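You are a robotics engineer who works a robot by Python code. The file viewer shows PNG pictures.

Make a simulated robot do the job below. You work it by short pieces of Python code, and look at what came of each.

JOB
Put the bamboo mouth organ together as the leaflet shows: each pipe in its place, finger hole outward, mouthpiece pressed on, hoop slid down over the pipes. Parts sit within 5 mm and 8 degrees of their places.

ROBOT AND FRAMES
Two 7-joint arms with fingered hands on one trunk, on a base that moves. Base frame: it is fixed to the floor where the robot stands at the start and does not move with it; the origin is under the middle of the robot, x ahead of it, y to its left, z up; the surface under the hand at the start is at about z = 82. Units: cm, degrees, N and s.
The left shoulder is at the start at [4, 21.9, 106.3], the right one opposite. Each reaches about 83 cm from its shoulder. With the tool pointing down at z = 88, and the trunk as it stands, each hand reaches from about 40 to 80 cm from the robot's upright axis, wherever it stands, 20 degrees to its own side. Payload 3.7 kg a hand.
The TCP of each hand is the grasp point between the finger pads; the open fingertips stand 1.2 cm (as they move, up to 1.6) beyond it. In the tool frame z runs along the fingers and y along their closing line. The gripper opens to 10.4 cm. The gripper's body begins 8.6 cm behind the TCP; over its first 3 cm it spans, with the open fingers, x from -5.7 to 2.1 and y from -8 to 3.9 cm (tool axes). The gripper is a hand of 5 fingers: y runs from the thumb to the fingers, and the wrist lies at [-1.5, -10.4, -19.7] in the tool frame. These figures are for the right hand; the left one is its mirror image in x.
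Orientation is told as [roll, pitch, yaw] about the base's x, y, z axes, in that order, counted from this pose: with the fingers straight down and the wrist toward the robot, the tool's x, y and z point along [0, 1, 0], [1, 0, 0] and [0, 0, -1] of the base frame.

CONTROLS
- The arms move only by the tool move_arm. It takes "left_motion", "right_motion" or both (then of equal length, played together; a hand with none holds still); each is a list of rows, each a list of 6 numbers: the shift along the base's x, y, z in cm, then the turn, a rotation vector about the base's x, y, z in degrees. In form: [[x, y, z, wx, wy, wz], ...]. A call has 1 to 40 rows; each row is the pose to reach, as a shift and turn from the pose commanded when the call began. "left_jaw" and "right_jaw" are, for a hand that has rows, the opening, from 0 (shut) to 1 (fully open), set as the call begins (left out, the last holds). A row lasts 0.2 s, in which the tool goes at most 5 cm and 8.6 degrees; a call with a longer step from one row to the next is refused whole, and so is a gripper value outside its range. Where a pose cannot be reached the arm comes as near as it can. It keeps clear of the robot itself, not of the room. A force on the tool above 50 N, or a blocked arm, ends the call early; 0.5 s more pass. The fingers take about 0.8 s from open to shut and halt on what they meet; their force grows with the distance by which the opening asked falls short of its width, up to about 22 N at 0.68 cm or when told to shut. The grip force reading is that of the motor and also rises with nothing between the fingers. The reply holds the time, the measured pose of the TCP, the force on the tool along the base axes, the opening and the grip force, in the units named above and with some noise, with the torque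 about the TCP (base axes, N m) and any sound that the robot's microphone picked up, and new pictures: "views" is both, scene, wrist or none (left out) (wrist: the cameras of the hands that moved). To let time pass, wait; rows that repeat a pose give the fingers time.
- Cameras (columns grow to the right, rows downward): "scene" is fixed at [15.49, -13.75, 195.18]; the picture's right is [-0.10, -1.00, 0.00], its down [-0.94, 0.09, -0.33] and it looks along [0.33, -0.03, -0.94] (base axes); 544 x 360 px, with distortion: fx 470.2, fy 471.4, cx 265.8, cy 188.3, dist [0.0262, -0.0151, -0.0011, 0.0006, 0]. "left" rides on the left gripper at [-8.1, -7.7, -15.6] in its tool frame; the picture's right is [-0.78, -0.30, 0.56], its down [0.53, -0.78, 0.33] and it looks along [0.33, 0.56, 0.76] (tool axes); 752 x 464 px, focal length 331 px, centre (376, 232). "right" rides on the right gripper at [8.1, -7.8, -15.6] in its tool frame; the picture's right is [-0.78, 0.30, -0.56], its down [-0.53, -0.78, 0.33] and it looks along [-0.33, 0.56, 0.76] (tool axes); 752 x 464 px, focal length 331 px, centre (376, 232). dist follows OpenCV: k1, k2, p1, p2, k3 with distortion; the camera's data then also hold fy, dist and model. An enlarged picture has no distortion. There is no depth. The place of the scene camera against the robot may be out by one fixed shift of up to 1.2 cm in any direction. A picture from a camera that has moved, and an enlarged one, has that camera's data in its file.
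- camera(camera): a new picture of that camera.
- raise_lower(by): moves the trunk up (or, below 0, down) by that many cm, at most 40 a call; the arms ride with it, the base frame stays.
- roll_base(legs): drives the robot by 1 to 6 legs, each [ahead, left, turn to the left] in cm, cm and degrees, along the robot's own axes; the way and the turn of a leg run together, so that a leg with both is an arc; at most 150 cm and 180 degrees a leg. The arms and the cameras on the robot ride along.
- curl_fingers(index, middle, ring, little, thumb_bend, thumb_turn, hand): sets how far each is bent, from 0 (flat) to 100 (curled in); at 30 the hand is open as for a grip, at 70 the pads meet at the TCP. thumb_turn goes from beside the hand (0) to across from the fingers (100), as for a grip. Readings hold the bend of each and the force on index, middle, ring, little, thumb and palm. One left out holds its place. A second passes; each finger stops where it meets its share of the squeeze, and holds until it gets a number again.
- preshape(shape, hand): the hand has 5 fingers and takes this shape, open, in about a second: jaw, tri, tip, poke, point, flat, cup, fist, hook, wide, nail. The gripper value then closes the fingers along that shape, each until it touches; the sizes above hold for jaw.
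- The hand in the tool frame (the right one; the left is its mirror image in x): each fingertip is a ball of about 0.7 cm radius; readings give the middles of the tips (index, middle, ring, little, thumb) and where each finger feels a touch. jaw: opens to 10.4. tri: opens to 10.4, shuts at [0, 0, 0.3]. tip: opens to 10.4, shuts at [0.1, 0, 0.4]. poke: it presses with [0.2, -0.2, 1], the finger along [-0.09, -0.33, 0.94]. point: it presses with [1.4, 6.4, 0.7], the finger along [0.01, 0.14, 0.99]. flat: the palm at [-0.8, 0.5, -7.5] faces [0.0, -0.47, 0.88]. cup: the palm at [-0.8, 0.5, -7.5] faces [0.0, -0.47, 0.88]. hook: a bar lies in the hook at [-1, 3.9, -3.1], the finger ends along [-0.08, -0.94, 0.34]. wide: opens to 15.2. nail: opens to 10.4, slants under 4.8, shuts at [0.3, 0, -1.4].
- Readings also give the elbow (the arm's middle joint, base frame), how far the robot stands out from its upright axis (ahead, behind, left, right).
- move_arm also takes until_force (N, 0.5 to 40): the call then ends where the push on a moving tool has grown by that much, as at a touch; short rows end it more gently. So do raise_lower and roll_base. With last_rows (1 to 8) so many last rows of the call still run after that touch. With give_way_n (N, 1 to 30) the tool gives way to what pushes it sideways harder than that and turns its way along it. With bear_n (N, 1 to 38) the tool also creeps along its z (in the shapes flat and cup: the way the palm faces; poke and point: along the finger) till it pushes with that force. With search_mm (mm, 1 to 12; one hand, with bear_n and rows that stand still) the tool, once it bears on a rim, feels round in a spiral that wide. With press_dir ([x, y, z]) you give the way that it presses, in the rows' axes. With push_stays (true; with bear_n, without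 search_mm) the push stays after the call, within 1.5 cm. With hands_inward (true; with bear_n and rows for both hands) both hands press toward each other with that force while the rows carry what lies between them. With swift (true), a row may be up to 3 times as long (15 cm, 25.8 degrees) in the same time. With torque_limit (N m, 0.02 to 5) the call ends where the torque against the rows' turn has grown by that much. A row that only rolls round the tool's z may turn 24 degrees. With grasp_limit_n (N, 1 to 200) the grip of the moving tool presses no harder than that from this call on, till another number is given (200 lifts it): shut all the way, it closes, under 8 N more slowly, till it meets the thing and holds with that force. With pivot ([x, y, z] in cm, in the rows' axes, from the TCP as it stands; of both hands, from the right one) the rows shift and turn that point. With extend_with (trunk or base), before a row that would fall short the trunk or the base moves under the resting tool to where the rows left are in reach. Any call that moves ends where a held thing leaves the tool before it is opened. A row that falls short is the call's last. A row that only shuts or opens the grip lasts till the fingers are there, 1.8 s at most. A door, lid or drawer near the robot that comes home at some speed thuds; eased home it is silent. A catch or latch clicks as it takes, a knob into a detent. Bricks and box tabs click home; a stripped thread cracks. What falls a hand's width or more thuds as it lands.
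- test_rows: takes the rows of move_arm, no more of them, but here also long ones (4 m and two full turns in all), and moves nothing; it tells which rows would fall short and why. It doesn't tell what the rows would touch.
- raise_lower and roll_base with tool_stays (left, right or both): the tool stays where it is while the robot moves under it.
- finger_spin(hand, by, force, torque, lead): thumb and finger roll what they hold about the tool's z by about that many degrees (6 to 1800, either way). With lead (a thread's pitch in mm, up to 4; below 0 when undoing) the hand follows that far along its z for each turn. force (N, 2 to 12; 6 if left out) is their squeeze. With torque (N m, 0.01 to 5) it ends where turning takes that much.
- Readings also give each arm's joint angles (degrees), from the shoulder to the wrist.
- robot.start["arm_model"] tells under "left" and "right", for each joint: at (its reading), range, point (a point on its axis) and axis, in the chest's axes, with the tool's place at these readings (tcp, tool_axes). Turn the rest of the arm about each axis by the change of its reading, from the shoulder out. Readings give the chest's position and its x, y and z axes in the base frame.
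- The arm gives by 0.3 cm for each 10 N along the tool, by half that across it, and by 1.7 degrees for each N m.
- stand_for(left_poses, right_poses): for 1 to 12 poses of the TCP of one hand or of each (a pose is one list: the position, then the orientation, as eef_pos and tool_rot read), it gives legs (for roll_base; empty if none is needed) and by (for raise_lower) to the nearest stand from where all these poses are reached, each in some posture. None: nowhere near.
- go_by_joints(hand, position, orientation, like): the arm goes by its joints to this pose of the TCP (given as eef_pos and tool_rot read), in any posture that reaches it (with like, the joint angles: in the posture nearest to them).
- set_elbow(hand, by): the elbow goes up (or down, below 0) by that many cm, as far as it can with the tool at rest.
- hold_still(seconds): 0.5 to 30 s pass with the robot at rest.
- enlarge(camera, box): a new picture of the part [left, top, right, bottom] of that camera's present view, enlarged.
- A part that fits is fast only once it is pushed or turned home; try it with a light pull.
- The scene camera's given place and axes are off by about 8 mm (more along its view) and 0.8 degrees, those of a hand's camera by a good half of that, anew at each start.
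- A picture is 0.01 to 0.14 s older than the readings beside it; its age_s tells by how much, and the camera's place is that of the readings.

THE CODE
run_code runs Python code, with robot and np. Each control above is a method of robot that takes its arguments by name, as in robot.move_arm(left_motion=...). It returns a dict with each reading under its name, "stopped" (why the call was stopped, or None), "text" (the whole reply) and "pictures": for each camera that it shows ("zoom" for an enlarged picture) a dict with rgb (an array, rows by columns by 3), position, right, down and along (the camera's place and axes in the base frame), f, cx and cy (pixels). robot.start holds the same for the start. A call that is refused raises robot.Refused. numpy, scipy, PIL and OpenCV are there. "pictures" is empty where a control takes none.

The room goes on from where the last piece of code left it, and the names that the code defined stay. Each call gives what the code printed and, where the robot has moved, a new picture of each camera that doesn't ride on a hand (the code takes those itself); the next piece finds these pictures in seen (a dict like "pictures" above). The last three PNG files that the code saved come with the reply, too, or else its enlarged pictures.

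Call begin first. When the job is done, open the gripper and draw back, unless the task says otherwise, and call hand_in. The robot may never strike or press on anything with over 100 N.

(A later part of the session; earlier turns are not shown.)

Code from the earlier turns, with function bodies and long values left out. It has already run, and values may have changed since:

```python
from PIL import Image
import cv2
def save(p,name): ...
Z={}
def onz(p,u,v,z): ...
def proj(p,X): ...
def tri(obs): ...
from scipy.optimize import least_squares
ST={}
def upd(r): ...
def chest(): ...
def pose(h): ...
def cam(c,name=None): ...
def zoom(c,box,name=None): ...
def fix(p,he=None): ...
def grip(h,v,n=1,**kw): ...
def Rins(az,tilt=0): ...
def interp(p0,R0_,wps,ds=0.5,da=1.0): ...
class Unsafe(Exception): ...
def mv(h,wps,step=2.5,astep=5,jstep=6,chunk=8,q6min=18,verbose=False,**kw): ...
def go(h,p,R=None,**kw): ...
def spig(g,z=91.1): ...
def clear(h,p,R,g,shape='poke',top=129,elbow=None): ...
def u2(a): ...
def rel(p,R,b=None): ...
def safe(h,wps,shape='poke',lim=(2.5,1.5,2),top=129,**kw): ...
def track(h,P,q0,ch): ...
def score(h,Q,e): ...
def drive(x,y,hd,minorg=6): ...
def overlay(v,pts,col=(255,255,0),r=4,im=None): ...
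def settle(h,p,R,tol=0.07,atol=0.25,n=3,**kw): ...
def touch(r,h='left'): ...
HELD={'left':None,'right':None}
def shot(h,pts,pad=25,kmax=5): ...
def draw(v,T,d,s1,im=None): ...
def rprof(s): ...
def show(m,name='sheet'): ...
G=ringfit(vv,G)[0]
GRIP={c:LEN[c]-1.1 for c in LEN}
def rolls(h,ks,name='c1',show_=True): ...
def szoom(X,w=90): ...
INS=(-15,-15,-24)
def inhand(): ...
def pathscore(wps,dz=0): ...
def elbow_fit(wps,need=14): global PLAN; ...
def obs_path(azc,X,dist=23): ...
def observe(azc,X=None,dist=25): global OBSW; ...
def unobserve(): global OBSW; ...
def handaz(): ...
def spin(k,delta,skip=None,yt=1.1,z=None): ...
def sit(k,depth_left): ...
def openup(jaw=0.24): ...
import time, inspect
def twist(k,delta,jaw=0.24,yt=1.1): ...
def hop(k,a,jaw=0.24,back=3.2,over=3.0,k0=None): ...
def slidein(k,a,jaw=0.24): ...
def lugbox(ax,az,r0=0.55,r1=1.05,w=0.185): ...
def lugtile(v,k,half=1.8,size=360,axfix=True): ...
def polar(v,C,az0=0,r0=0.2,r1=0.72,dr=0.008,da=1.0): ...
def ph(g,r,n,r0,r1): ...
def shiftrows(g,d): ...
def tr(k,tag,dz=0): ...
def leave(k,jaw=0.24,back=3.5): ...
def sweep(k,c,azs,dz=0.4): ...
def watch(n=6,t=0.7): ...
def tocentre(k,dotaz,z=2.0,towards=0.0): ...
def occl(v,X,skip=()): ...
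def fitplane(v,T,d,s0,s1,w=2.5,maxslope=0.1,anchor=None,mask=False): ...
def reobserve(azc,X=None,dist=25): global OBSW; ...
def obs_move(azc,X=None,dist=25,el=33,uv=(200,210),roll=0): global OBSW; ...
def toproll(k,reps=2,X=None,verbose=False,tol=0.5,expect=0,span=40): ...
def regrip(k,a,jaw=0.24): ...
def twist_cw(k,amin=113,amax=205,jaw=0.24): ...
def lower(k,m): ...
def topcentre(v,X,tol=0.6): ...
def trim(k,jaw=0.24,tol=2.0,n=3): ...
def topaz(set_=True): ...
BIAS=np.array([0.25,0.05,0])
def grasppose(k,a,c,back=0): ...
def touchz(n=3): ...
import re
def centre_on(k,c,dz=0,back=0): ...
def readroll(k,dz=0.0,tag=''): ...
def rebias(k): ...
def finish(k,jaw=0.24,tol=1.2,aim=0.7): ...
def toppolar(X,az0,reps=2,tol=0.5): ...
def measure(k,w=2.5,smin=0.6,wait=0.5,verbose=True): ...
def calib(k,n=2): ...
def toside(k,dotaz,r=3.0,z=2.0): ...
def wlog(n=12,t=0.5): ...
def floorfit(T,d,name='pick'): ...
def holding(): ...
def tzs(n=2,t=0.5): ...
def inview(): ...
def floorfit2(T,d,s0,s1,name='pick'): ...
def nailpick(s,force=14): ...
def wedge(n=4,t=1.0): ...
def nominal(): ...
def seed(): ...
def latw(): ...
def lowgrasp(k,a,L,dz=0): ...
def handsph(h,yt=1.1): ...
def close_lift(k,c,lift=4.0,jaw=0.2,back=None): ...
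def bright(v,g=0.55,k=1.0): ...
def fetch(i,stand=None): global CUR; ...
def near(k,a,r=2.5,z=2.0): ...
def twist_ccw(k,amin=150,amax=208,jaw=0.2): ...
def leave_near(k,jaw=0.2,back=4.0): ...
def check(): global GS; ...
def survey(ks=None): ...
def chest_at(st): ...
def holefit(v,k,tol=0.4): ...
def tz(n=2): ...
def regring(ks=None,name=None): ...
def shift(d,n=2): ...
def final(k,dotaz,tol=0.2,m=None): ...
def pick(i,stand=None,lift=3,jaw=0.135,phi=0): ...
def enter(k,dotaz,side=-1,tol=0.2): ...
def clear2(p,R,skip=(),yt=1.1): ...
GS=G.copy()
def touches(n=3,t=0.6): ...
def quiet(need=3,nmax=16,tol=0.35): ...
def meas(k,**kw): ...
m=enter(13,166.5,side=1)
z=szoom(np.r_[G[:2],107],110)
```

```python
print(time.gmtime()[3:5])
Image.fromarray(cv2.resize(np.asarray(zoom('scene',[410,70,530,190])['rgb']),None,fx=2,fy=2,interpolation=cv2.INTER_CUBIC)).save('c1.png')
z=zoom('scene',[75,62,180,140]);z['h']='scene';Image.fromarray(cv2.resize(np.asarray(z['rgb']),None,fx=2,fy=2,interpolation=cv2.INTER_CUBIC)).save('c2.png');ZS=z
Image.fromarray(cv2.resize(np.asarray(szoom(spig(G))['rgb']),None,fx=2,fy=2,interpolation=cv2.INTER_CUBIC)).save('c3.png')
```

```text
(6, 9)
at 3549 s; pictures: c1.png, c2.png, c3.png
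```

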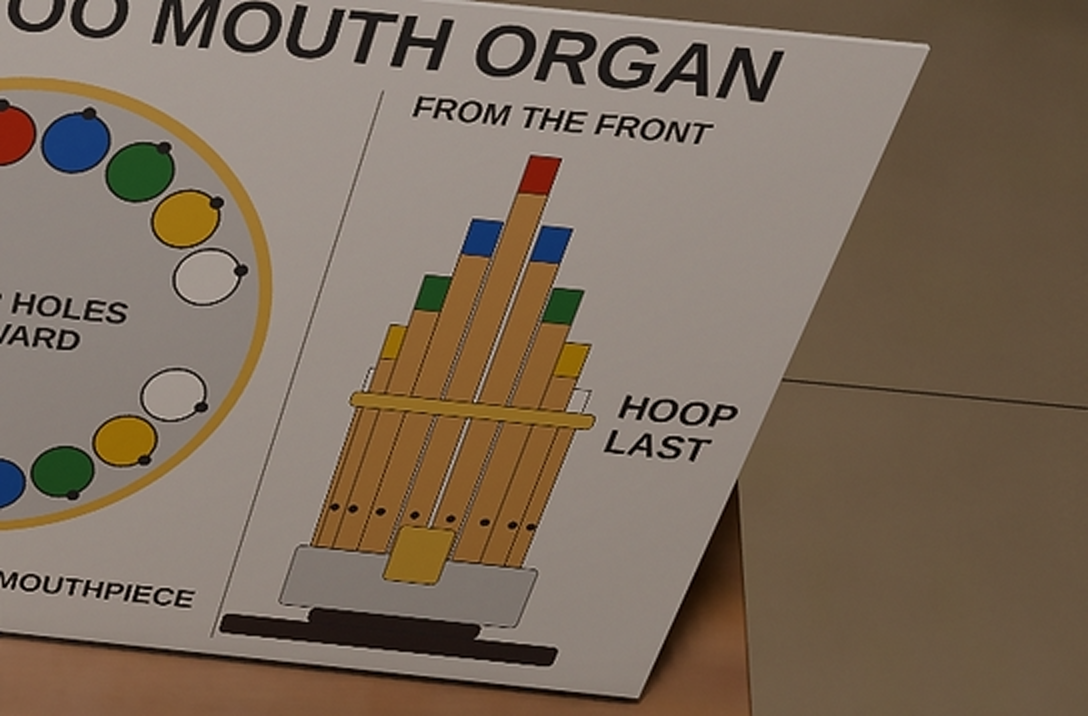

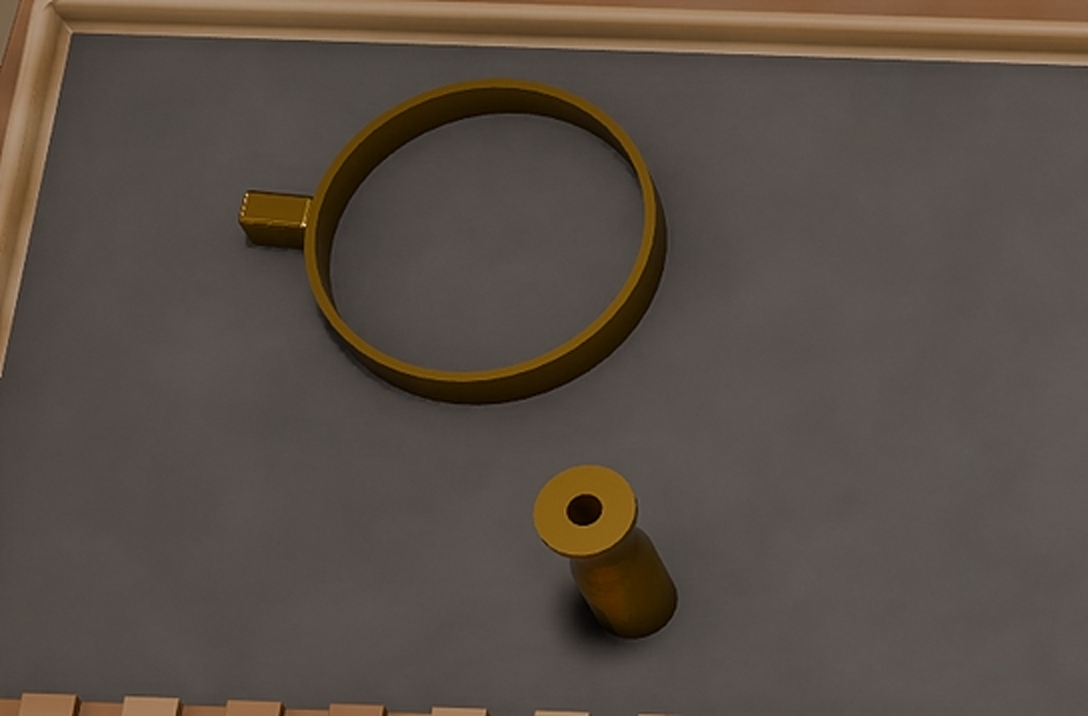

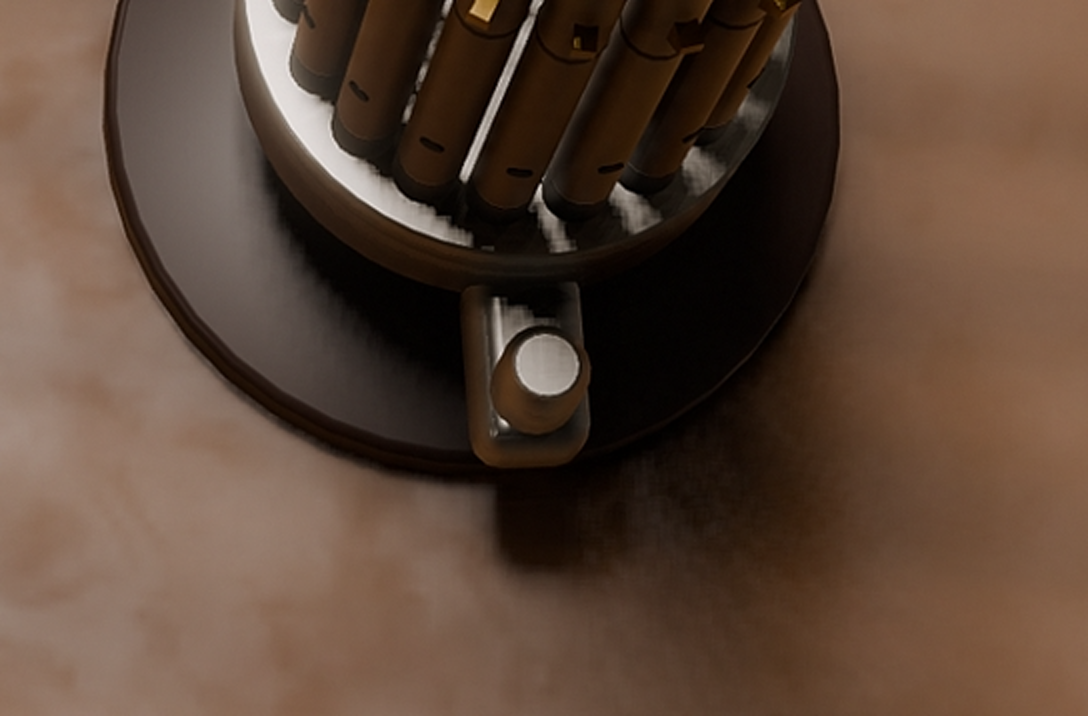

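```python
qs=fix(ZS)
def circ(q,pts,z):
    P=np.array([onz(q,u,v,z)[:2] for u,v in pts]);s=least_squares(lambda x:np.linalg.norm(P-x[:2],axis=1)-x[2],np.r_[P.mean(0),1]);return s.x
print('mouth top',circ(qs,np.array([(534,512),(637,508),(588,465),(582,557)])/2,87.3),'bore',circ(qs,np.array([(567,510),(602,510),(585,494),(584,525)])/2,87.3))
print('hoop top outer',circ(qs,np.array([(305,250),(657,215),(500,78),(462,381)])/2,83.8),'inner',circ(qs,np.array([(316,250),(645,215),(500,87),(462,372)])/2,83.8))
print('tab',[onz(qs,u/2,v/2,83.7).round(2) for u,v in((246,193),(310,197),(240,222),(304,227))])
SHAPE='tip';upd(robot.preshape(shape='tip',hand='left'));grip('left',0.45)
print(drive(6.6,24,-54))
MP=np.array([75.6,15.3,85.0]);VM=[]
for az,tl,bk in((-25,50,9),(10,50,9)):
    R=Rins(az,tl);W=[(MP-bk*R[:,2]+[0,0,1],R)];print(pathscore(W));safe('left',W,'tri',step=3,astep=6)
    upd(robot.hold_still(seconds=0.6));v=shot('left',[MP+[0,0,4],MP-[0,0,3.5]],pad=30,kmax=6);VM.append(v);Image.fromarray(bright(v,0.7,1.3)).save('m%d.png'%len(VM))
Image.fromarray(bright(cam('left'),0.8,1.1)).save('m3.png')
```

```text
mouth top [76.88 14.68  1.43] bore [76.93 14.71  0.49]
hoop top outer [88.57 18.63  5.14] inner [88.56 18.65  4.82]
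tab [array([90.52, 25.58, 83.7 ]), array([90.19, 23.69, 83.7 ]), array([89.55, 25.73, 83.7 ]), array([89.18, 23.85, 83.7 ])]
[6.13, 24.13, -54.1]
24
21
at 3563 s; pictures: scene, m1.png, m2.png, m3.png
```

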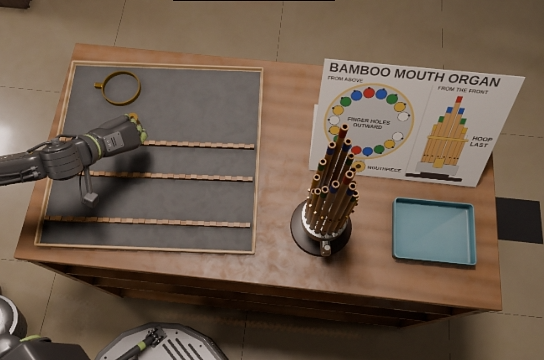

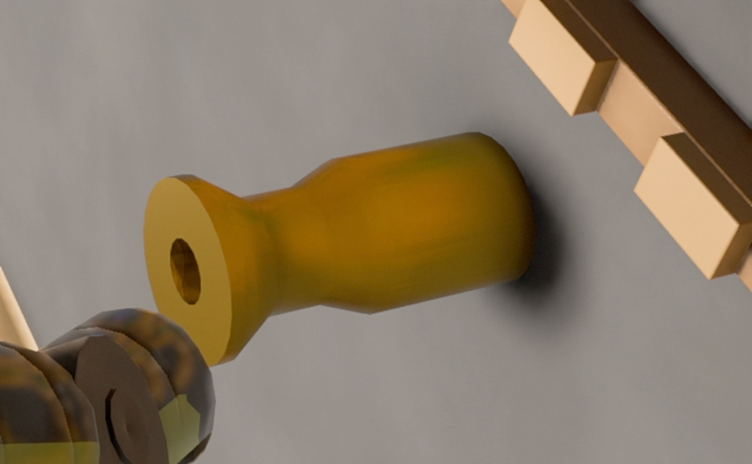

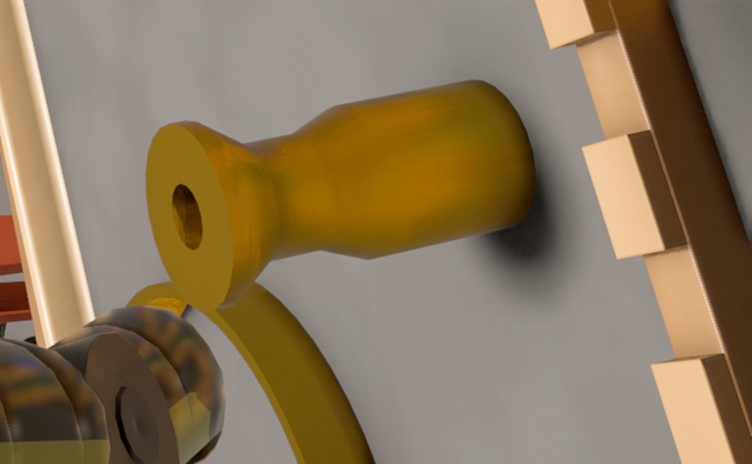

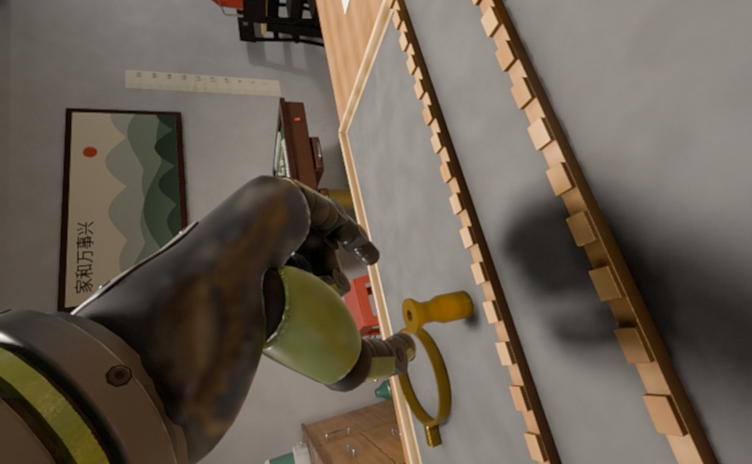

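```python
def ray(v,u,w):
    q=fix(v);o=np.array(q['position']);d=onz(q,u,w,o[2]-5 if True else 0)-o;d/=np.linalg.norm(d)
    d2=q['along']+q['right']*(u-q['cx'])/q['f']+q['down']*(w-q['cy'])/q['f'];return o,d2/np.linalg.norm(d2)
def cross(rs):
    A_=sum(np.eye(3)-np.outer(d,d) for o,d in rs);b_=sum((np.eye(3)-np.outer(d,d))@o for o,d in rs);X=np.linalg.solve(A_,b_);return X,[round(float(np.linalg.norm(np.cross(X-o,d))),2) for o,d in rs]
MT,er=cross([ray(VM[0],186,271),ray(VM[1],187,217)]);print(MT,er,cross([ray(VM[0],186,271),ray(VM[1],187,217),ray(ZS,292.2,254.7)]))
def prof(v,pts,C):
    for name,(u,w) in pts.items():
        o,d=ray(v,u,w);t=((C-o)[:2]@d[:2])/(d[:2]@d[:2]);X=o+t*d;print('  ',name,'r %.2f z %.2f'%(np.linalg.norm((X-C)[:2]),X[2]))
prof(VM[0],dict(flare=(178,175),flare2=(214,366),neck_top=(243,197),neck_top2=(272,315),neck_bot=(292,186),neck_bot2=(322,305),sh=(333,159),sh2=(371,313),bot=(470,132),bot2=(515,279)),MT)
prof(VM[1],dict(flare=(184,121),flare2=(206,312),neck_top=(246,142),neck_top2=(270,261),neck_bot=(293,133),neck_bot2=(322,251),sh=(335,106),sh2=(368,259),bot=(474,80),bot2=(509,226)),MT)
```

```text
Traceback (most recent call last):
  File "code244", line 2, in ray
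    q=fix(v);o=np.array(q['position']);d=onz(q,u,w,o[2]-5 if True else 0)-o;d/=np.linalg.norm(d)
                                         ~~~^^^^^^^^^^^^^^^^^^^^^^^^^^^^^
  File "code5", line 7, in onz
    o,d=ray(p,u,v); return o+d*(z-o[2])/d[2]
        ~~~^^^^^^^
  File "code244", line 2, in ray
    q=fix(v);o=np.array(q['position']);d=onz(q,u,w,o[2]-5 if True else 0)-o;d/=np.linalg.norm(d)
  File "code15", line 6, in fix
    M=np.array([p['right'],p['down'],p['along']],float).T;u,s,vt=np.linalg.svd(M);M=u@vt
                                                                 ~~~~~~~~~~~~~^^^
RecursionError: maximum recursion depth exceeded
at 3563 s; pictures: none, as the robot has not moved
```

```python
import linecache
L5=linecache.getlines('code5');print(''.join(L5[:16]))
hits={}
for n in range(1,246):
    for l in linecache.getlines('code%d'%n):
        mm=re.match(r'def (\w+)\(',l)
        if mm: hits.setdefault(mm.group(1),[]).append(n)
print({k:v for k,v in hits.items() if v[-1]>=124 and v[0]<124})
```

```text
print(time.strftime('%Y-%m-%d %H:%M:%S',time.gmtime()))
{'ray': [5, 244], 'calib': [31, 32, 165], 'fitplane': [58, 114, 137], 'nominal': [58, 189], 'measure': [60, 65, 114, 165], 'watch': [64, 135], 'pick': [69, 73, 206, 228], 'holding': [73, 133, 183], 'regring': [73, 219, 220, 223], 'enter': [74, 117, 213, 232], 'seed': [78, 172, 189], 'handsph': [100, 196], 'clear2': [100, 233], 'grasppose': [101, 148, 157], 'close_lift': [103, 147, 148, 158, 198]}
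at 3563 s; pictures: none, as the robot has not moved
```

```python
exec(''.join(L5[1:4]))
MT,er=tri([(fix(VM[0]),186,271),(fix(VM[1]),187,217)]);print(MT,er,tri([(fix(VM[0]),186,271),(fix(VM[1]),187,217),(fix(ZS),292.2,254.7)]))
def prof(v,pts,C):
    for name,(u,w) in pts.items():
        o,d=ray(fix(v),u,w);t=((C-o)[:2]@d[:2])/(d[:2]@d[:2]);X=o+t*d;print('  ',name,'r %.2f z %.2f'%(np.linalg.norm((X-C)[:2]),X[2]))
prof(VM[0],dict(flare=(178,175),flare2=(214,366),neck_top=(243,197),neck_top2=(272,315),neck_bot=(292,186),neck_bot2=(322,305),sh=(333,159),sh2=(371,313),bot=(470,132),bot2=(515,279)),MT)
prof(VM[1],dict(flare=(184,121),flare2=(206,312),neck_top=(246,142),neck_top2=(270,261),neck_bot=(293,133),neck_bot2=(322,251),sh=(335,106),sh2=(368,259),bot=(474,80),bot2=(509,226)),MT)
```

```text
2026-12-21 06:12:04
Traceback (most recent call last):
  File "code246", line 2, in <module>
    MT,er=tri([(fix(VM[0]),186,271),(fix(VM[1]),187,217)]);print(MT,er,tri([(fix(VM[0]),186,271),(fix(VM[1]),187,217),(fix(ZS),292.2,254.7)]))
          ~~~^^^^^^^^^^^^^^^^^^^^^^^^^^^^^^^^^^^^^^^^^^^^^
  File "code5", line 14, in tri
    o,d=ray(p,u,v);M=np.eye(3)-np.outer(d,d);A+=M;b+=M@o
    ^^^
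TypeError: cannot unpack non-iterable NoneType object
at 3563 s; pictures: none, as the robot has not moved
```

```python
def ray(p,u,v):
    d=np.array(p['along'])+np.array(p['right'])*(u-p['cx'])/p['f']+np.array(p['down'])*(v-p['cy'])/p['f']
    return np.array(p['position'],float), d/np.linalg.norm(d)
MT,er=tri([(fix(VM[0]),186,271),(fix(VM[1]),187,217)]);print(MT,er,tri([(fix(VM[0]),186,271),(fix(VM[1]),187,217),(fix(ZS),292.2,254.7)]))
def prof(v,pts,C):
    for name,(u,w) in pts.items():
        o,d=ray(fix(v),u,w);t=((C-o)[:2]@d[:2])/(d[:2]@d[:2]);X=o+t*d;print('  ',name,'r %.2f z %.2f'%(np.linalg.norm((X-C)[:2]),X[2]))
prof(VM[0],dict(flare=(178,175),flare2=(214,366),neck_top=(243,197),neck_top2=(272,315),neck_bot=(292,186),neck_bot2=(322,305),sh=(333,159),sh2=(371,313),bot=(470,132),bot2=(515,279)),MT)
prof(VM[1],dict(flare=(184,121),flare2=(206,312),neck_top=(246,142),neck_top2=(270,261),neck_bot=(293,133),neck_bot2=(322,251),sh=(335,106),sh2=(368,259),bot=(474,80),bot2=(509,226)),MT)
```

```text
[76.55 14.32 87.94] [array([ 0.6, -0.2]), array([-0.7,  0.1])] (array([76.45, 14.43, 88.02]), [array([-0.5,  0.6]), array([-1.4,  6.1]), array([1.7, 0.9])])
   flare r 1.39 z 87.76
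   flare2 r 1.40 z 87.88
   neck_top r 0.89 z 86.74
   neck_top2 r 0.88 z 86.73
   neck_bot r 0.90 z 85.87
   neck_bot2 r 0.91 z 85.86
   sh r 1.18 z 85.06
   sh2 r 1.18 z 85.08
   bot r 1.18 z 82.45
   bot2 r 1.18 z 82.38
   flare r 1.40 z 87.66
   flare2 r 1.39 z 87.99
   neck_top r 0.92 z 86.68
   neck_top2 r 0.88 z 86.74
   neck_bot r 0.91 z 85.85
   neck_bot2 r 0.90 z 85.83
   sh r 1.20 z 85.01
   sh2 r 1.16 z 85.09
   bot r 1.20 z 82.36
   bot2 r 1.15 z 82.42
at 3563 s; pictures: none, as the robot has not moved
```

```python
MG=np.array([76.53,14.35,86.3]);MR=Rins(-22,50);zt=MR[:,2]
grip('left',0.34);safe('left',[(MG-5*zt,MR)],'tri',step=2,astep=5);settle('left',MG-5*zt,MR);upd(robot.hold_still(seconds=0.6))
def mprof(s): return np.interp(s,[0,2.7,3.5,4.38,5.45,5.55],[1.18,1.18,0.9,0.9,1.4,1.4])
def fitprof(v,T,d,s0,s1,pr,w=2.2,ms=0.1):
    global rprof
    old=rprof;rprof=pr
    try: return fitplane(v,T,d,s0,s1,w,ms)
    finally: rprof=old
def drawprof(v,T,d,s1,pr,im=None):
    global rprof
    old=rprof;rprof=pr
    try: return draw(v,T,d,s1,im)
    finally: rprof=old
B0=np.r_[MG[:2],82.35];UP=np.array([0,0,1.]);v=shot('left',[B0-UP,B0+6.5*UP],pad=30,kmax=6);q=fitprof(v,B0,UP,0.3,4.4,mprof,2.0,0.03);print(q['score'],q['c'],q['m'])
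Image.fromarray(drawprof(v,B0,UP,5.6,mprof,bright(v,0.7,1.3))).save('m1.png')
off=float(-(q['N']@(MG-q['o']))/(q['N']@MR[:,1]));print('lateral',off)
if q['score']<1.8 or abs(off)>0.4: raise Unsafe('mouthpiece fit')
MG=MG+off*MR[:,1];r=go('left',MG-0.38*zt,MR,step=0.7,until_force=3);print(r['stopped'],settle('left',MG-0.38*zt,MR))
grip('left',0.0,grasp_limit_n=5);r=upd(robot.hold_still(seconds=0.6));print(touch(r),ST['left_finger forces'],ST['left_fingertips'],ST['left_mean force'],tz(2))
v=shot('left',[B0-UP,B0+6.5*UP],pad=30,kmax=6);Image.fromarray(drawprof(v,B0+off*MR[:,1],UP,5.6,mprof,bright(v,0.7,1.3))).save('m2.png')
```

```text
2.93 -0.03750000000000697 -0.000588235294117629
lateral 0.041168988415782155
None (array([-0.  ,  0.06, -0.03]), array([ 0.17,  0.15, -0.1 ]))
['left_touch: [[-0.1, 1.03, 0.52], -, -, -, [-0.16, -1.02, 0.31]]'] [4.5, 0.1, 0.0, 0.0, 4.6, 0.0] [[-0.11, 1.49, 0.4], [0.9, -0.32, -5.58], [2.47, -0.57, -6.3], [3.57, -0.65, -6.75], [-0.06, -1.58, 0.29]] [0.45, 0.1, 0.47] 0.396
at 3576 s; pictures: scene, m1.png, m2.png
```

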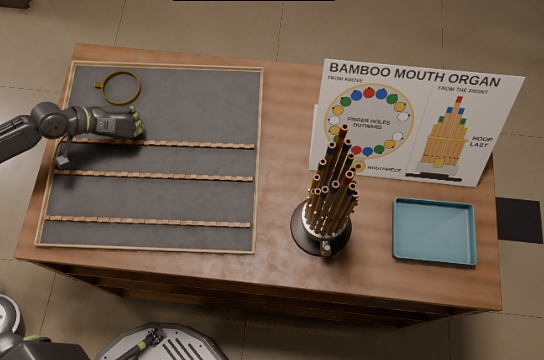

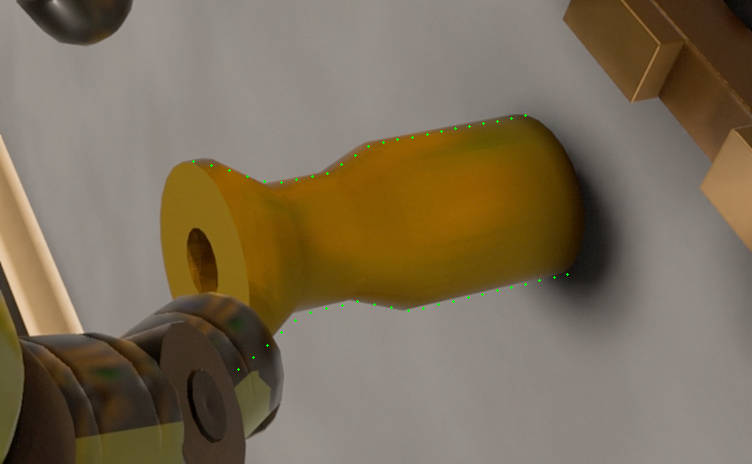

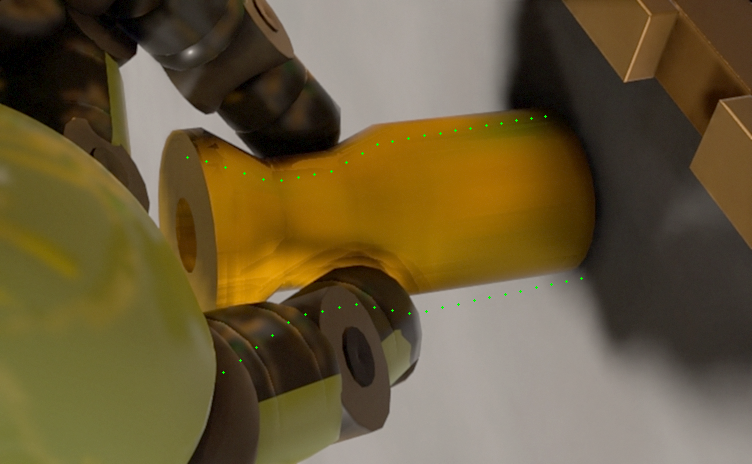

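```python
grip('left',0.0,grasp_limit_n=2,n=3);grip('left',0.3);upd(robot.hold_still(seconds=1.0))
v=shot('left',[B0-UP,B0+6.5*UP],pad=30,kmax=6);q=fitprof(v,B0,UP,0.3,3.4,mprof,2.0,0.03);print(q['score'],q['c'],q['m'])
Image.fromarray(drawprof(v,B0+off*MR[:,1],UP,5.6,mprof,bright(v,0.7,1.3))).save('m1.png')
p,R=pose('left');print('lateral',float(-(q['N']@(p+0.38*R[:,2]-q['o']))/(q['N']@R[:,1])),ST['left_fingertips'])
z=szoom(MG+[0,0,1.6]);Image.fromarray(cv2.resize(overlay(z,[MG+[0,0,1.6],p+0.38*R[:,2]],(255,0,0),2),None,fx=1.5,fy=1.5,interpolation=cv2.INTER_CUBIC)).save('m2.png')
```

```text
2.97 -0.27500000000000613 0.0011688311688311803
lateral 0.2574174764848512 [[-0.09, 2.25, 0.42], [0.89, -0.26, -4.74], [2.52, -0.69, -5.54], [3.6, -0.81, -6.16], [0.02, -2.42, 0.3]]
at 3580 s; pictures: scene, m1.png, m2.png
```

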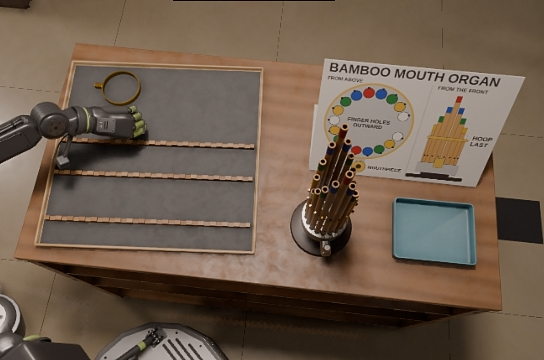

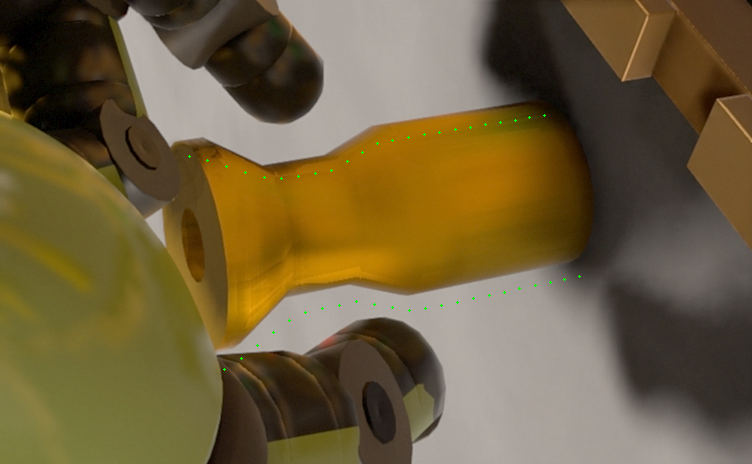

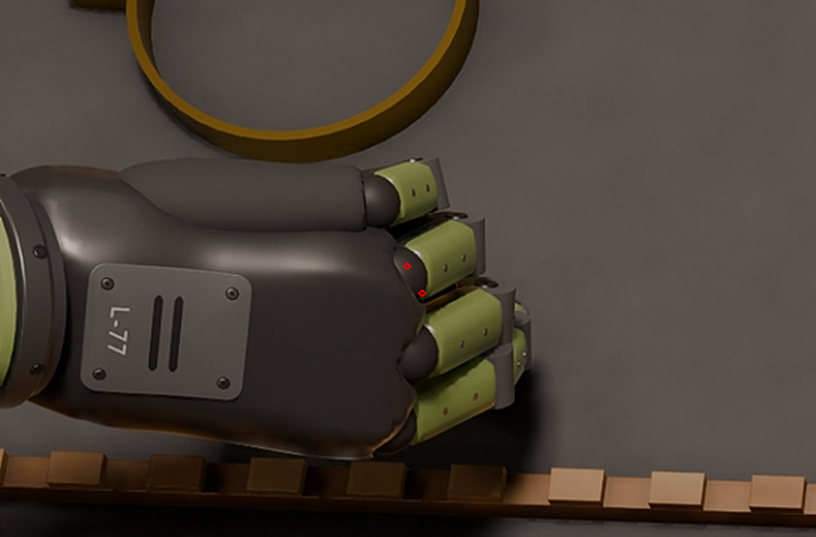

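```python
fw=u2(-22);p,R=pose('left');P1=p+0.16*R[:,1]+0.18*fw;print(settle('left',P1,MR,tol=0.05,n=4))
def holding_m():
    f=ST['left_finger forces'];t=np.array(ST['left_fingertips'],float);w=t[0,1]-t[4,1]
    if min(f[0],f[4])<8 or not 2.3<w<3.8: raise Unsafe('grip lost? %s %s'%(f,w))
grip('left',0.0,grasp_limit_n=4);print(wedge(3,0.5),touch(upd(robot.hold_still(seconds=0.5))),ST['left_fingertips'])
p,R=pose('left');B1=p+0.38*R[:,2]-3.95*UP
v=shot('left',[B0-UP,B0+6.5*UP],pad=30,kmax=6);q=fitprof(v,B1,UP,0.3,3.0,mprof,2.0,0.12);print(q['score'],q['c'],np.degrees(q['m']))
Image.fromarray(drawprof(v,B1,UP,5.6,mprof,bright(v,0.7,1.3))).save('m1.png')
```

```text
(array([-0.  , -0.05,  0.02]), array([ 0.2, -0.3,  0.2]))
[0.4  0.31 0.09] ['left_touch: [[-0.16, 0.99, 0.4], -, -, -, [-0.11, -1.07, 0.34]]'] [[-0.11, 1.44, 0.33], [0.91, -0.32, -5.53], [2.52, -0.72, -6.23], [3.74, -0.66, -6.72], [-0.02, -1.59, 0.28]]
2.91 -0.2000000000000064 -0.7183351461341598
at 3585 s; pictures: scene, m1.png
```

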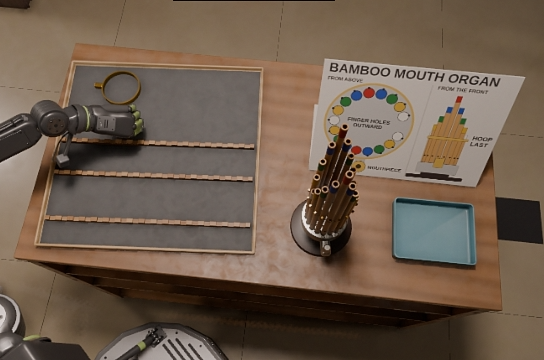

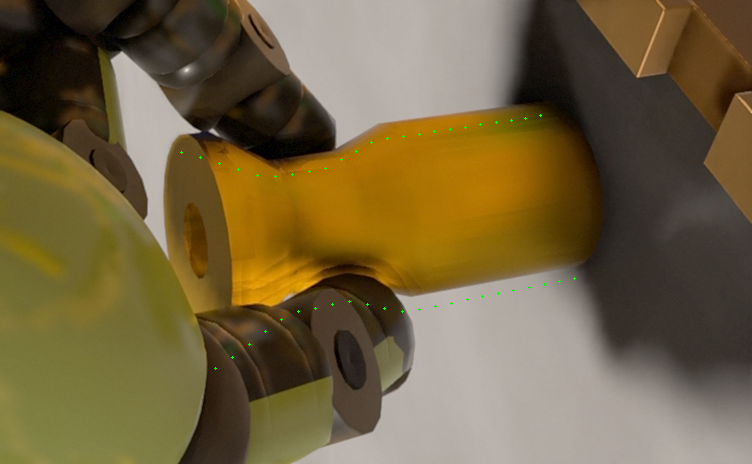

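```python
grip('left',0.0,grasp_limit_n=2,n=3);grip('left',0.28);p,R=pose('left');P1=p+0.25*fw+0.1*UP;print(settle('left',P1,MR,tol=0.05,n=4))
grip('left',0.0,grasp_limit_n=4);print(wedge(2,0.5));grip('left',0.0,grasp_limit_n=200,n=3);holding_m()
go('left',pose('left')[0]+1.2*UP,MR,step=0.4)
def mview(name=None):
    p,R=pose('left');B1=p+0.38*R[:,2]-3.95*UP;v=shot('left',[B1-UP,B1+6.5*UP],pad=30,kmax=6);q=fitprof(v,B1,UP,0.3,3.0,mprof,2.0,0.2)
    if name: Image.fromarray(drawprof(v,B1,UP,5.6,mprof,bright(v,0.7,1.3))).save(name+'.png')
    return float(q['score']),round(float(q['c']),2),round(float(np.degrees(q['m'])),1)
for it in range(6): r=upd(robot.hold_still(seconds=2.0));print(touch(r),np.array(ST['left_fingertips'])[[0,4]].tolist(),mview('m1'));holding_m()
print(ST['left_mean force'])
```

```text
(array([-0.1 , -0.05,  0.03]), array([-0.5,  0.1,  0.3]))
[0.39 0.37 0.08]
['left_touch: [[-0.2, 0.88, 0.23], -, -, -, [-0.19, -0.92, 0.23]]'] [[-0.07, 1.19, 0.41], [0.04, -1.42, 0.26]] (2.68, -0.24, 1.9)
['left_touch: [[-0.28, 0.88, 0.25], -, -, -, [-0.25, -0.97, 0.23]]'] [[-0.07, 1.19, 0.41], [0.04, -1.42, 0.26]] (2.68, -0.24, 1.9)
['left_touch: [[-0.24, 0.87, 0.32], -, -, -, [-0.22, -0.88, 0.25]]'] [[-0.07, 1.19, 0.41], [0.04, -1.42, 0.26]] (2.68, -0.24, 1.9)
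['left_touch: [[-0.18, 0.87, 0.29], -, -, -, [-0.16, -0.84, 0.15]]'] [[-0.07, 1.19, 0.41], [0.04, -1.42, 0.26]] (2.68, -0.24, 1.9)
['left_touch: [[-0.19, 0.83, 0.32], -, -, -, [-0.21, -0.9, 0.27]]'] [[-0.07, 1.19, 0.41], [0.04, -1.42, 0.26]] (2.68, -0.24, 1.9)
['left_touch: [[-0.21, 0.92, 0.25], -, -, -, [-0.22, -0.87, 0.15]]'] [[-0.07, 1.19, 0.41], [0.04, -1.42, 0.26]] (2.68, -0.24, 1.9)
[0.12, -0.1, -0.51]
at 3606 s; pictures: scene, m1.png
```

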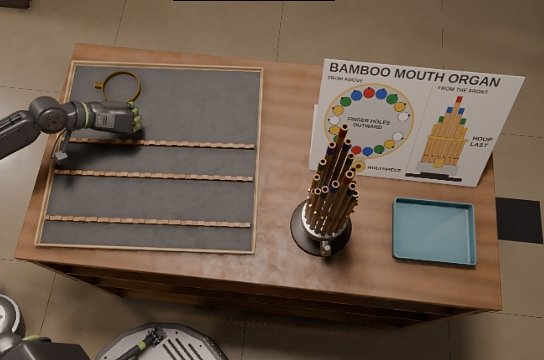

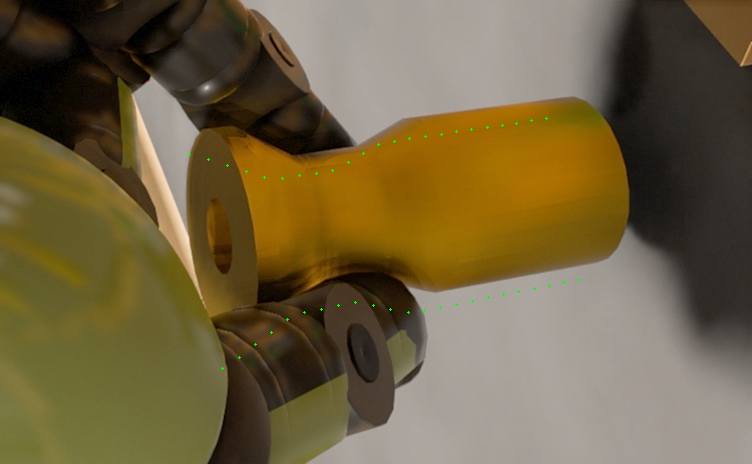

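```python
import time, inspect
print(holding_m())
print(pose('left'))
```

```text
None
(array([76.64, 14.2 , 87.77]), array([[ 0.72, -0.37,  0.59],
       [-0.29, -0.93, -0.24],
       [ 0.64,  0.  , -0.77]]))
at 3606 s; pictures: none, as the robot has not moved
```

```python
print(mview('m0'),touches())
print(ST['left_joint angles'],ST['left_finger forces'],ST['robot x, y, heading'])
p,R=pose('left')
r=mv('left',[(p+[0,0,3],R)],step=0.8)
holding_m();print(mview('m1'),touches())
v=cam('left','l0')
print(r['text'])
```

```text
(2.68, -0.24, 1.9) None
[68.2, 91.3, -75.4, 94.8, 110.7, -33.3, -80.4] [19.2, 0.0, 0.0, 0.1, 19.7, 0.0] [6.13, 24.14, -54.1]
(2.95, -0.34, -0.7) None
t: 3609.2
left_eef_pos: [76.66, 14.14, 90.73]
left_tool_rot: [39.7, -0.2, -111.9]
left_contact_force: [-0.1, 0.3, -0.9]
left_torque: [-0.01, -0.03, 0.0]
left_opening: 1.27
left_grasp_force: 22.0
left_shape: tip
left_bend: [66.0, 100.0, 100.0, 100.0, 64.0, 100.0]
left_finger forces: [19.1, 0.0, 0.0, 0.1, 19.6, 0.1]
left_fingertips: [[-0.07, 1.19, 0.41], [0.8, -0.33, -5.68], [2.41, -0.38, -6.45], [3.72, -0.66, -7.04], [0.04, -1.42, 0.26]]
left_touch: [[-0.14, 0.88, 0.28], -, -, -, [-0.23, -0.9, 0.23]]
left_joint angles: [70.3, 91.8, -72.1, 95.3, 108.6, -38.3, -77.2]
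left_elbow: [52.6, 51.68, 107.83]
right_eef_pos: [-3.96, -30.02, 95.2]
right_tool_rot: [-0.4, -0.1, -44.2]
right_contact_force: [0.4, 0.1, -0.3]
right_torque: [0.02, 0.01, 0.0]
right_opening: 0.0
right_grasp_force: 0.1
right_shape: poke
right_bend: [71.0, 93.0, 95.0, 96.0, 100.0, 100.0]
right_finger forces: [0.0, 0.1, 0.0, 0.0, 0.0, 0.0]
right_fingertips: [[0.33, -0.01, 0.23], [-0.88, -0.28, -4.68], [-2.54, -0.74, -5.5], [-3.76, -0.85, -6.22], [0.61, -0.27, -4.09]]
right_joint angles: [69.5, 100.2, -56.9, 122.8, 89.9, -63.2, 16.4]
right_elbow: [-36.47, -7.86, 109.94]
left joints allow a turn about the tool's z of: [150.0, -20.0]
trunk travel left (down, up): [-31.6, 15.5]
robot x, y, heading: [6.13, 24.14, -54.1]
stands out: [52.0, 39.3, 59.8, 60.0]
chest position: [6.1, 24.21, 107.54]
chest axes: [[0.5892, -0.808, 0.0001], [0.808, 0.5892, -0.0002], [0.0001, 0.0002, 1.0]]
at 3611 s; pictures: scene, m0.png, m1.png, l0.png
```

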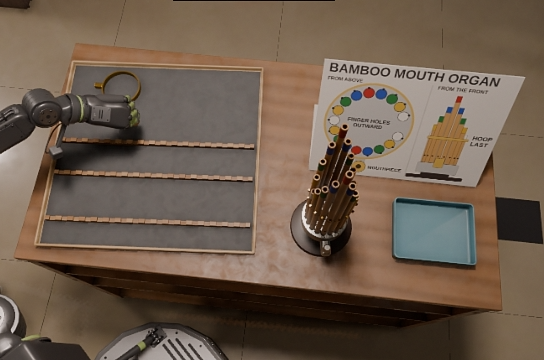

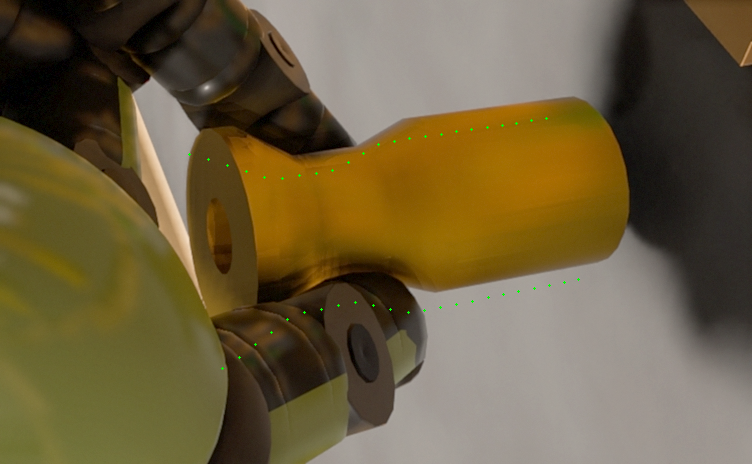

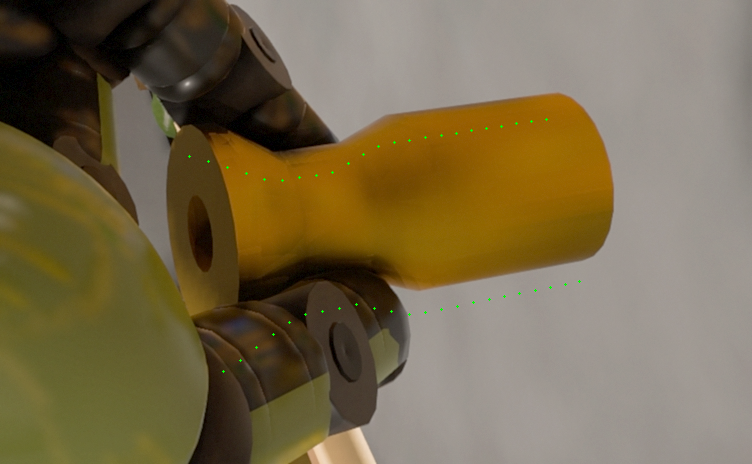

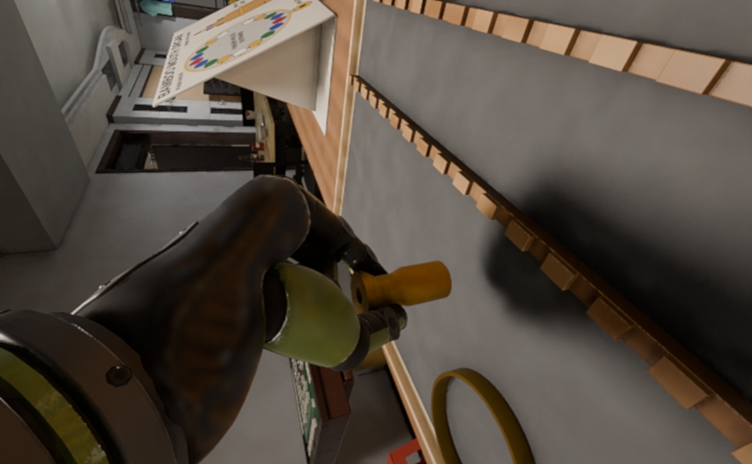

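```python
q0=np.array(ST['left_joint angles']);ch0=chest();c0=pose('left')
S_=spig(G);print(S_)
for azrel in(20,25,30):
  for pit in(50,):
    CW=rel([50,28,100],Rins(azrel,pit))
    Q,e=track('left',interp(*c0,[(c0[0]+[0,0,6],c0[1]),CW],2,4),q0,ch0);s1=score('left',Q,e)
    CW2=rel([50,28,100],Rins(azrel,pit),INS)
    for az in(-14,-4,6,16):
        Rm=Rins(az,pit);pin=np.r_[S_[:2],89.2+4.3];pt=pin-0.38*Rm[:,2]
        W=[(pt+[0,0,4]-6*u2(az),Rm),(pt+[0,0,3.5],Rm),(pt,Rm)]
        Q2,e2=track('left',interp(*CW2,W,2,4),Q[-1],chest_at(INS));
        print(azrel,pit,az,round(s1),round(score('left',Q2,e2)),np.round(Q2[-1]),[round(clear2(w[0],w[1],yt=1.35)[0],2) for w in W],np.round(clear('left',pt,Rm,G,'tri'),1))
```

```text
[ 37.86 -29.51  91.1 ]
20 50 -14 27 29 [ 79.  43. -72. 112.  60. -57. -21.] [np.float64(7.72), np.float64(1.76), np.float64(1.69)] [ 1.5 12.3 25.5]
20 50 -4 27 28 [ 80.  40. -74. 114.  50. -64.  -6.] [np.float64(7.47), np.float64(1.81), np.float64(1.68)] [ 1.  12.3 25. ]
20 50 6 27 28 [ 81.  36. -76. 114.  43. -73.   6.] [np.float64(7.17), np.float64(1.26), np.float64(1.26)] [ 0.5 12.3 24.5]
20 50 16 27 22 [ 83.  31. -78. 113.  39. -82.  16.] [np.float64(6.72), np.float64(0.72), np.float64(0.72)] [-0.  12.3 24. ]
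25 50 -14 27 29 [ 79.  43. -72. 112.  60. -57. -21.] [np.float64(7.72), np.float64(1.76), np.float64(1.69)] [ 1.5 12.3 25.5]
25 50 -4 27 27 [ 80.  40. -73. 114.  50. -64.  -7.] [np.float64(7.47), np.float64(1.81), np.float64(1.68)] [ 1.  12.3 25. ]
25 50 6 27 27 [ 81.  36. -75. 114.  43. -73.   5.] [np.float64(7.17), np.float64(1.26), np.float64(1.26)] [ 0.5 12.3 24.5]
25 50 16 27 22 [ 83.  31. -77. 113.  39. -82.  15.] [np.float64(6.72), np.float64(0.72), np.float64(0.72)] [-0.  12.3 24. ]
30 50 -14 27 28 [ 79.  43. -71. 112.  60. -57. -21.] [np.float64(7.72), np.float64(1.76), np.float64(1.69)] [ 1.5 12.3 25.5]
30 50 -4 27 27 [ 79.  40. -73. 114.  50. -65.  -7.] [np.float64(7.47), np.float64(1.81), np.float64(1.68)] [ 1.  12.3 25. ]
30 50 6 27 27 [ 81.  36. -75. 114.  43. -73.   5.] [np.float64(7.17), np.float64(1.26), np.float64(1.26)] [ 0.5 12.3 24.5]
30 50 16 27 22 [ 82.  31. -77. 113.  39. -82.  15.] [np.float64(6.72), np.float64(0.72), np.float64(0.72)] [-0.  12.3 24. ]
at 3611 s; pictures: none, as the robot has not moved
```

```python
c0=pose('left');CW=rel([50,28,98],Rins(25,50))
safe('left',[(c0[0]+[-1,-1,3.5],c0[1]),CW],'tri',step=1.8,astep=4)
holding_m();print(ST['left_touch'] if 'left_touch' in ST else None, mview('m1'),ST['left_joint angles'])
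print(drive(*INS));holding_m();print(mview('m2'),pose('left')[0],ST['left_finger forces'])
```

```text
[[-0.24, 0.91, 0.35], None, None, None, [-0.24, -0.95, 0.21]] (2.84, -0.38, 0.9) [76.3, 73.4, -62.0, 121.1, 73.0, -56.5, -28.1]
[-14.76, -15.24, -23.5]
(2.73, -0.35, 0.3) [42.37 -9.8  97.95] [8.3, 0.0, 0.0, 0.0, 8.4, 0.0]
at 3618 s; pictures: scene, m1.png, m2.png
```

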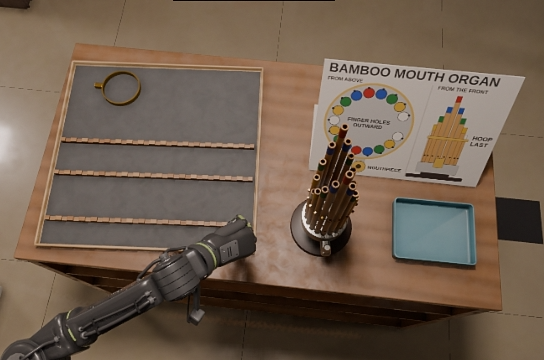

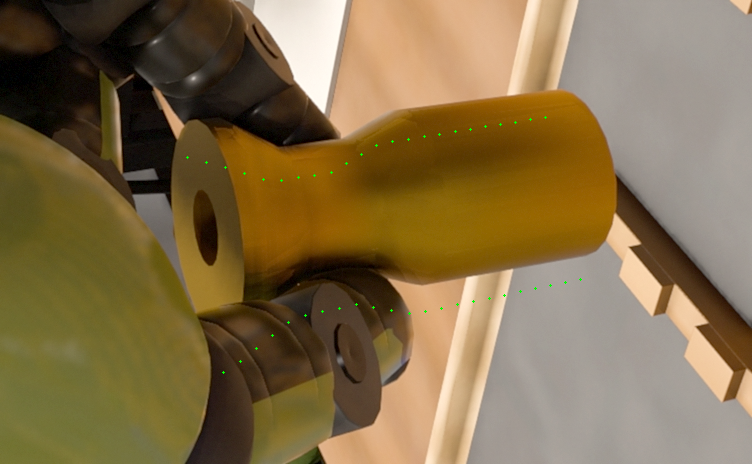

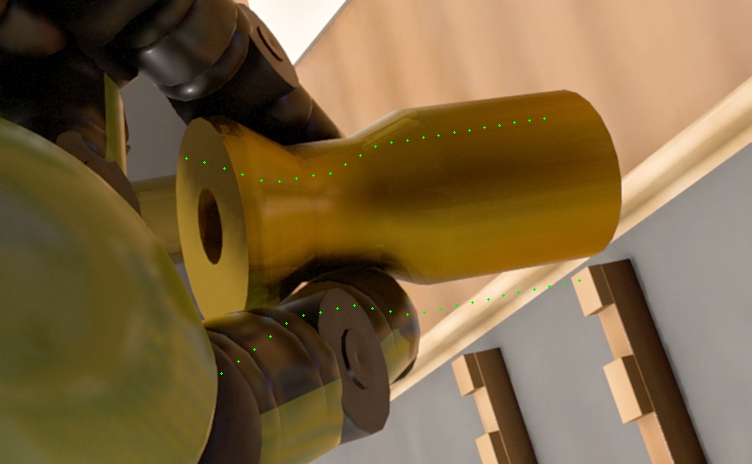

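```python
for i in range(3):
    r=upd(robot.hold_still(seconds=0.5));print(ST['left_touch'],ST['left_finger forces'],ST['left_opening'],ST['left_grasp_force'],ST['left_fingertips'][0],ST['left_fingertips'][4])
print(mview('m2'))
```

```text
[[-0.15, 0.94, 0.32], None, None, None, [-0.33, -0.89, 0.23]] [8.3, 0.0, 0.0, 0.1, 8.4, 0.0] 1.46 10.0 [-0.14, 1.34, 0.4] [-0.03, -1.43, 0.22]
[[-0.2, 0.96, 0.22], None, None, None, [-0.25, -0.95, 0.07]] [8.4, 0.0, 0.1, 0.1, 8.3, 0.0] 1.42 9.2 [-0.14, 1.34, 0.4] [-0.01, -1.39, 0.28]
[[-0.19, 0.86, 0.29], None, None, None, [-0.22, -0.92, 0.28]] [8.4, 0.1, 0.1, 0.0, 8.3, 0.1] 1.42 9.5 [-0.14, 1.34, 0.4] [-0.01, -1.39, 0.28]
(2.82, -0.35, -0.7)
at 3620 s; pictures: scene, m2.png
```

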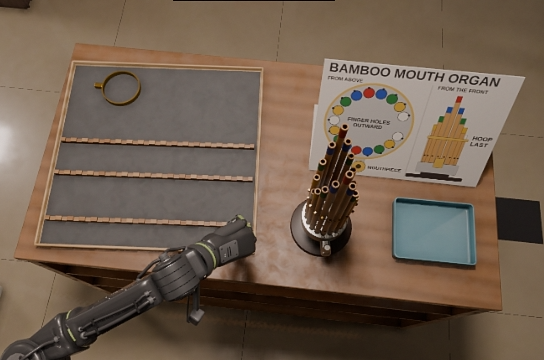

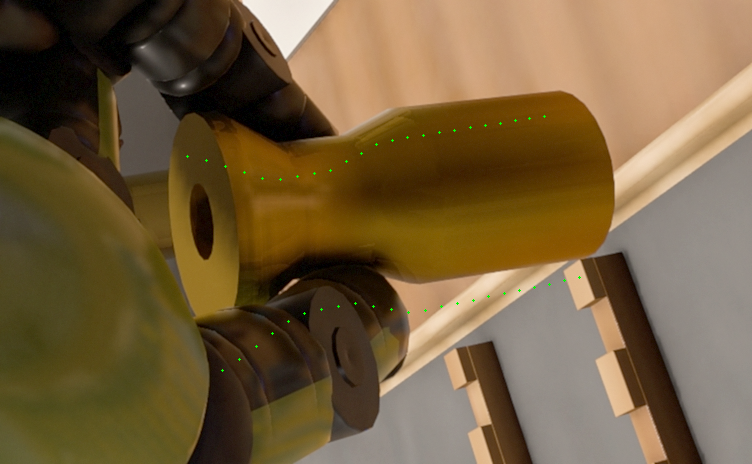

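```python
def holding_m():
    f=ST['left_finger forces'];t=np.array(ST['left_fingertips'],float);w=t[0,1]-t[4,1]
    if min(f[0],f[4])<4 or not 2.3<w<3.8: raise Unsafe('grip lost? %s %s'%(f,w))
S_=spig(G);XO=np.r_[S_[:2],92.0]
for azc in (230,240,250):
    print(azc,[o[:4] for o in obs_path(azc,XO,22)][:2])
```

```text
230 [(26, 0, (200, 210), array([ 5.97, 10.67, 15.92])), (22, 0, (170, 220), array([ 6.86, 11.17, 15.79]))]
240 [(31, 0, (200, 210), array([ 4.73, 10.67, 13.82])), (33, 0, (170, 220), array([ 5.62, 11.17, 13.55]))]
250 [(-1, 0, (170, 220), array([ 4.42, 11.17, 11.44])), (-5, 0, (200, 210), array([ 3.51, 10.67, 11.82]))]
at 3620 s; pictures: none, as the robot has not moved
```

```python
observe(240,XO,23)
holding_m()
v=shot('right',[S_-[0,0,3],S_+[0,0,7]],pad=25,kmax=5);Z['sp_r']=v;Image.fromarray(bright(v,0.7,1.3)).save('sp_r.png')
print(proj(fix(v),np.array([S_,S_-[0,0,1.9]])))
save(v['full'],'rfull.png')
```

```text
obs (31, 0, (200, 210), array([ 5.47, 11.21, 14.29]))
[[377.26 321.71]
 [377.66 377.66]]
at 3626 s; pictures: scene, sp_r.png, rfull.png
```

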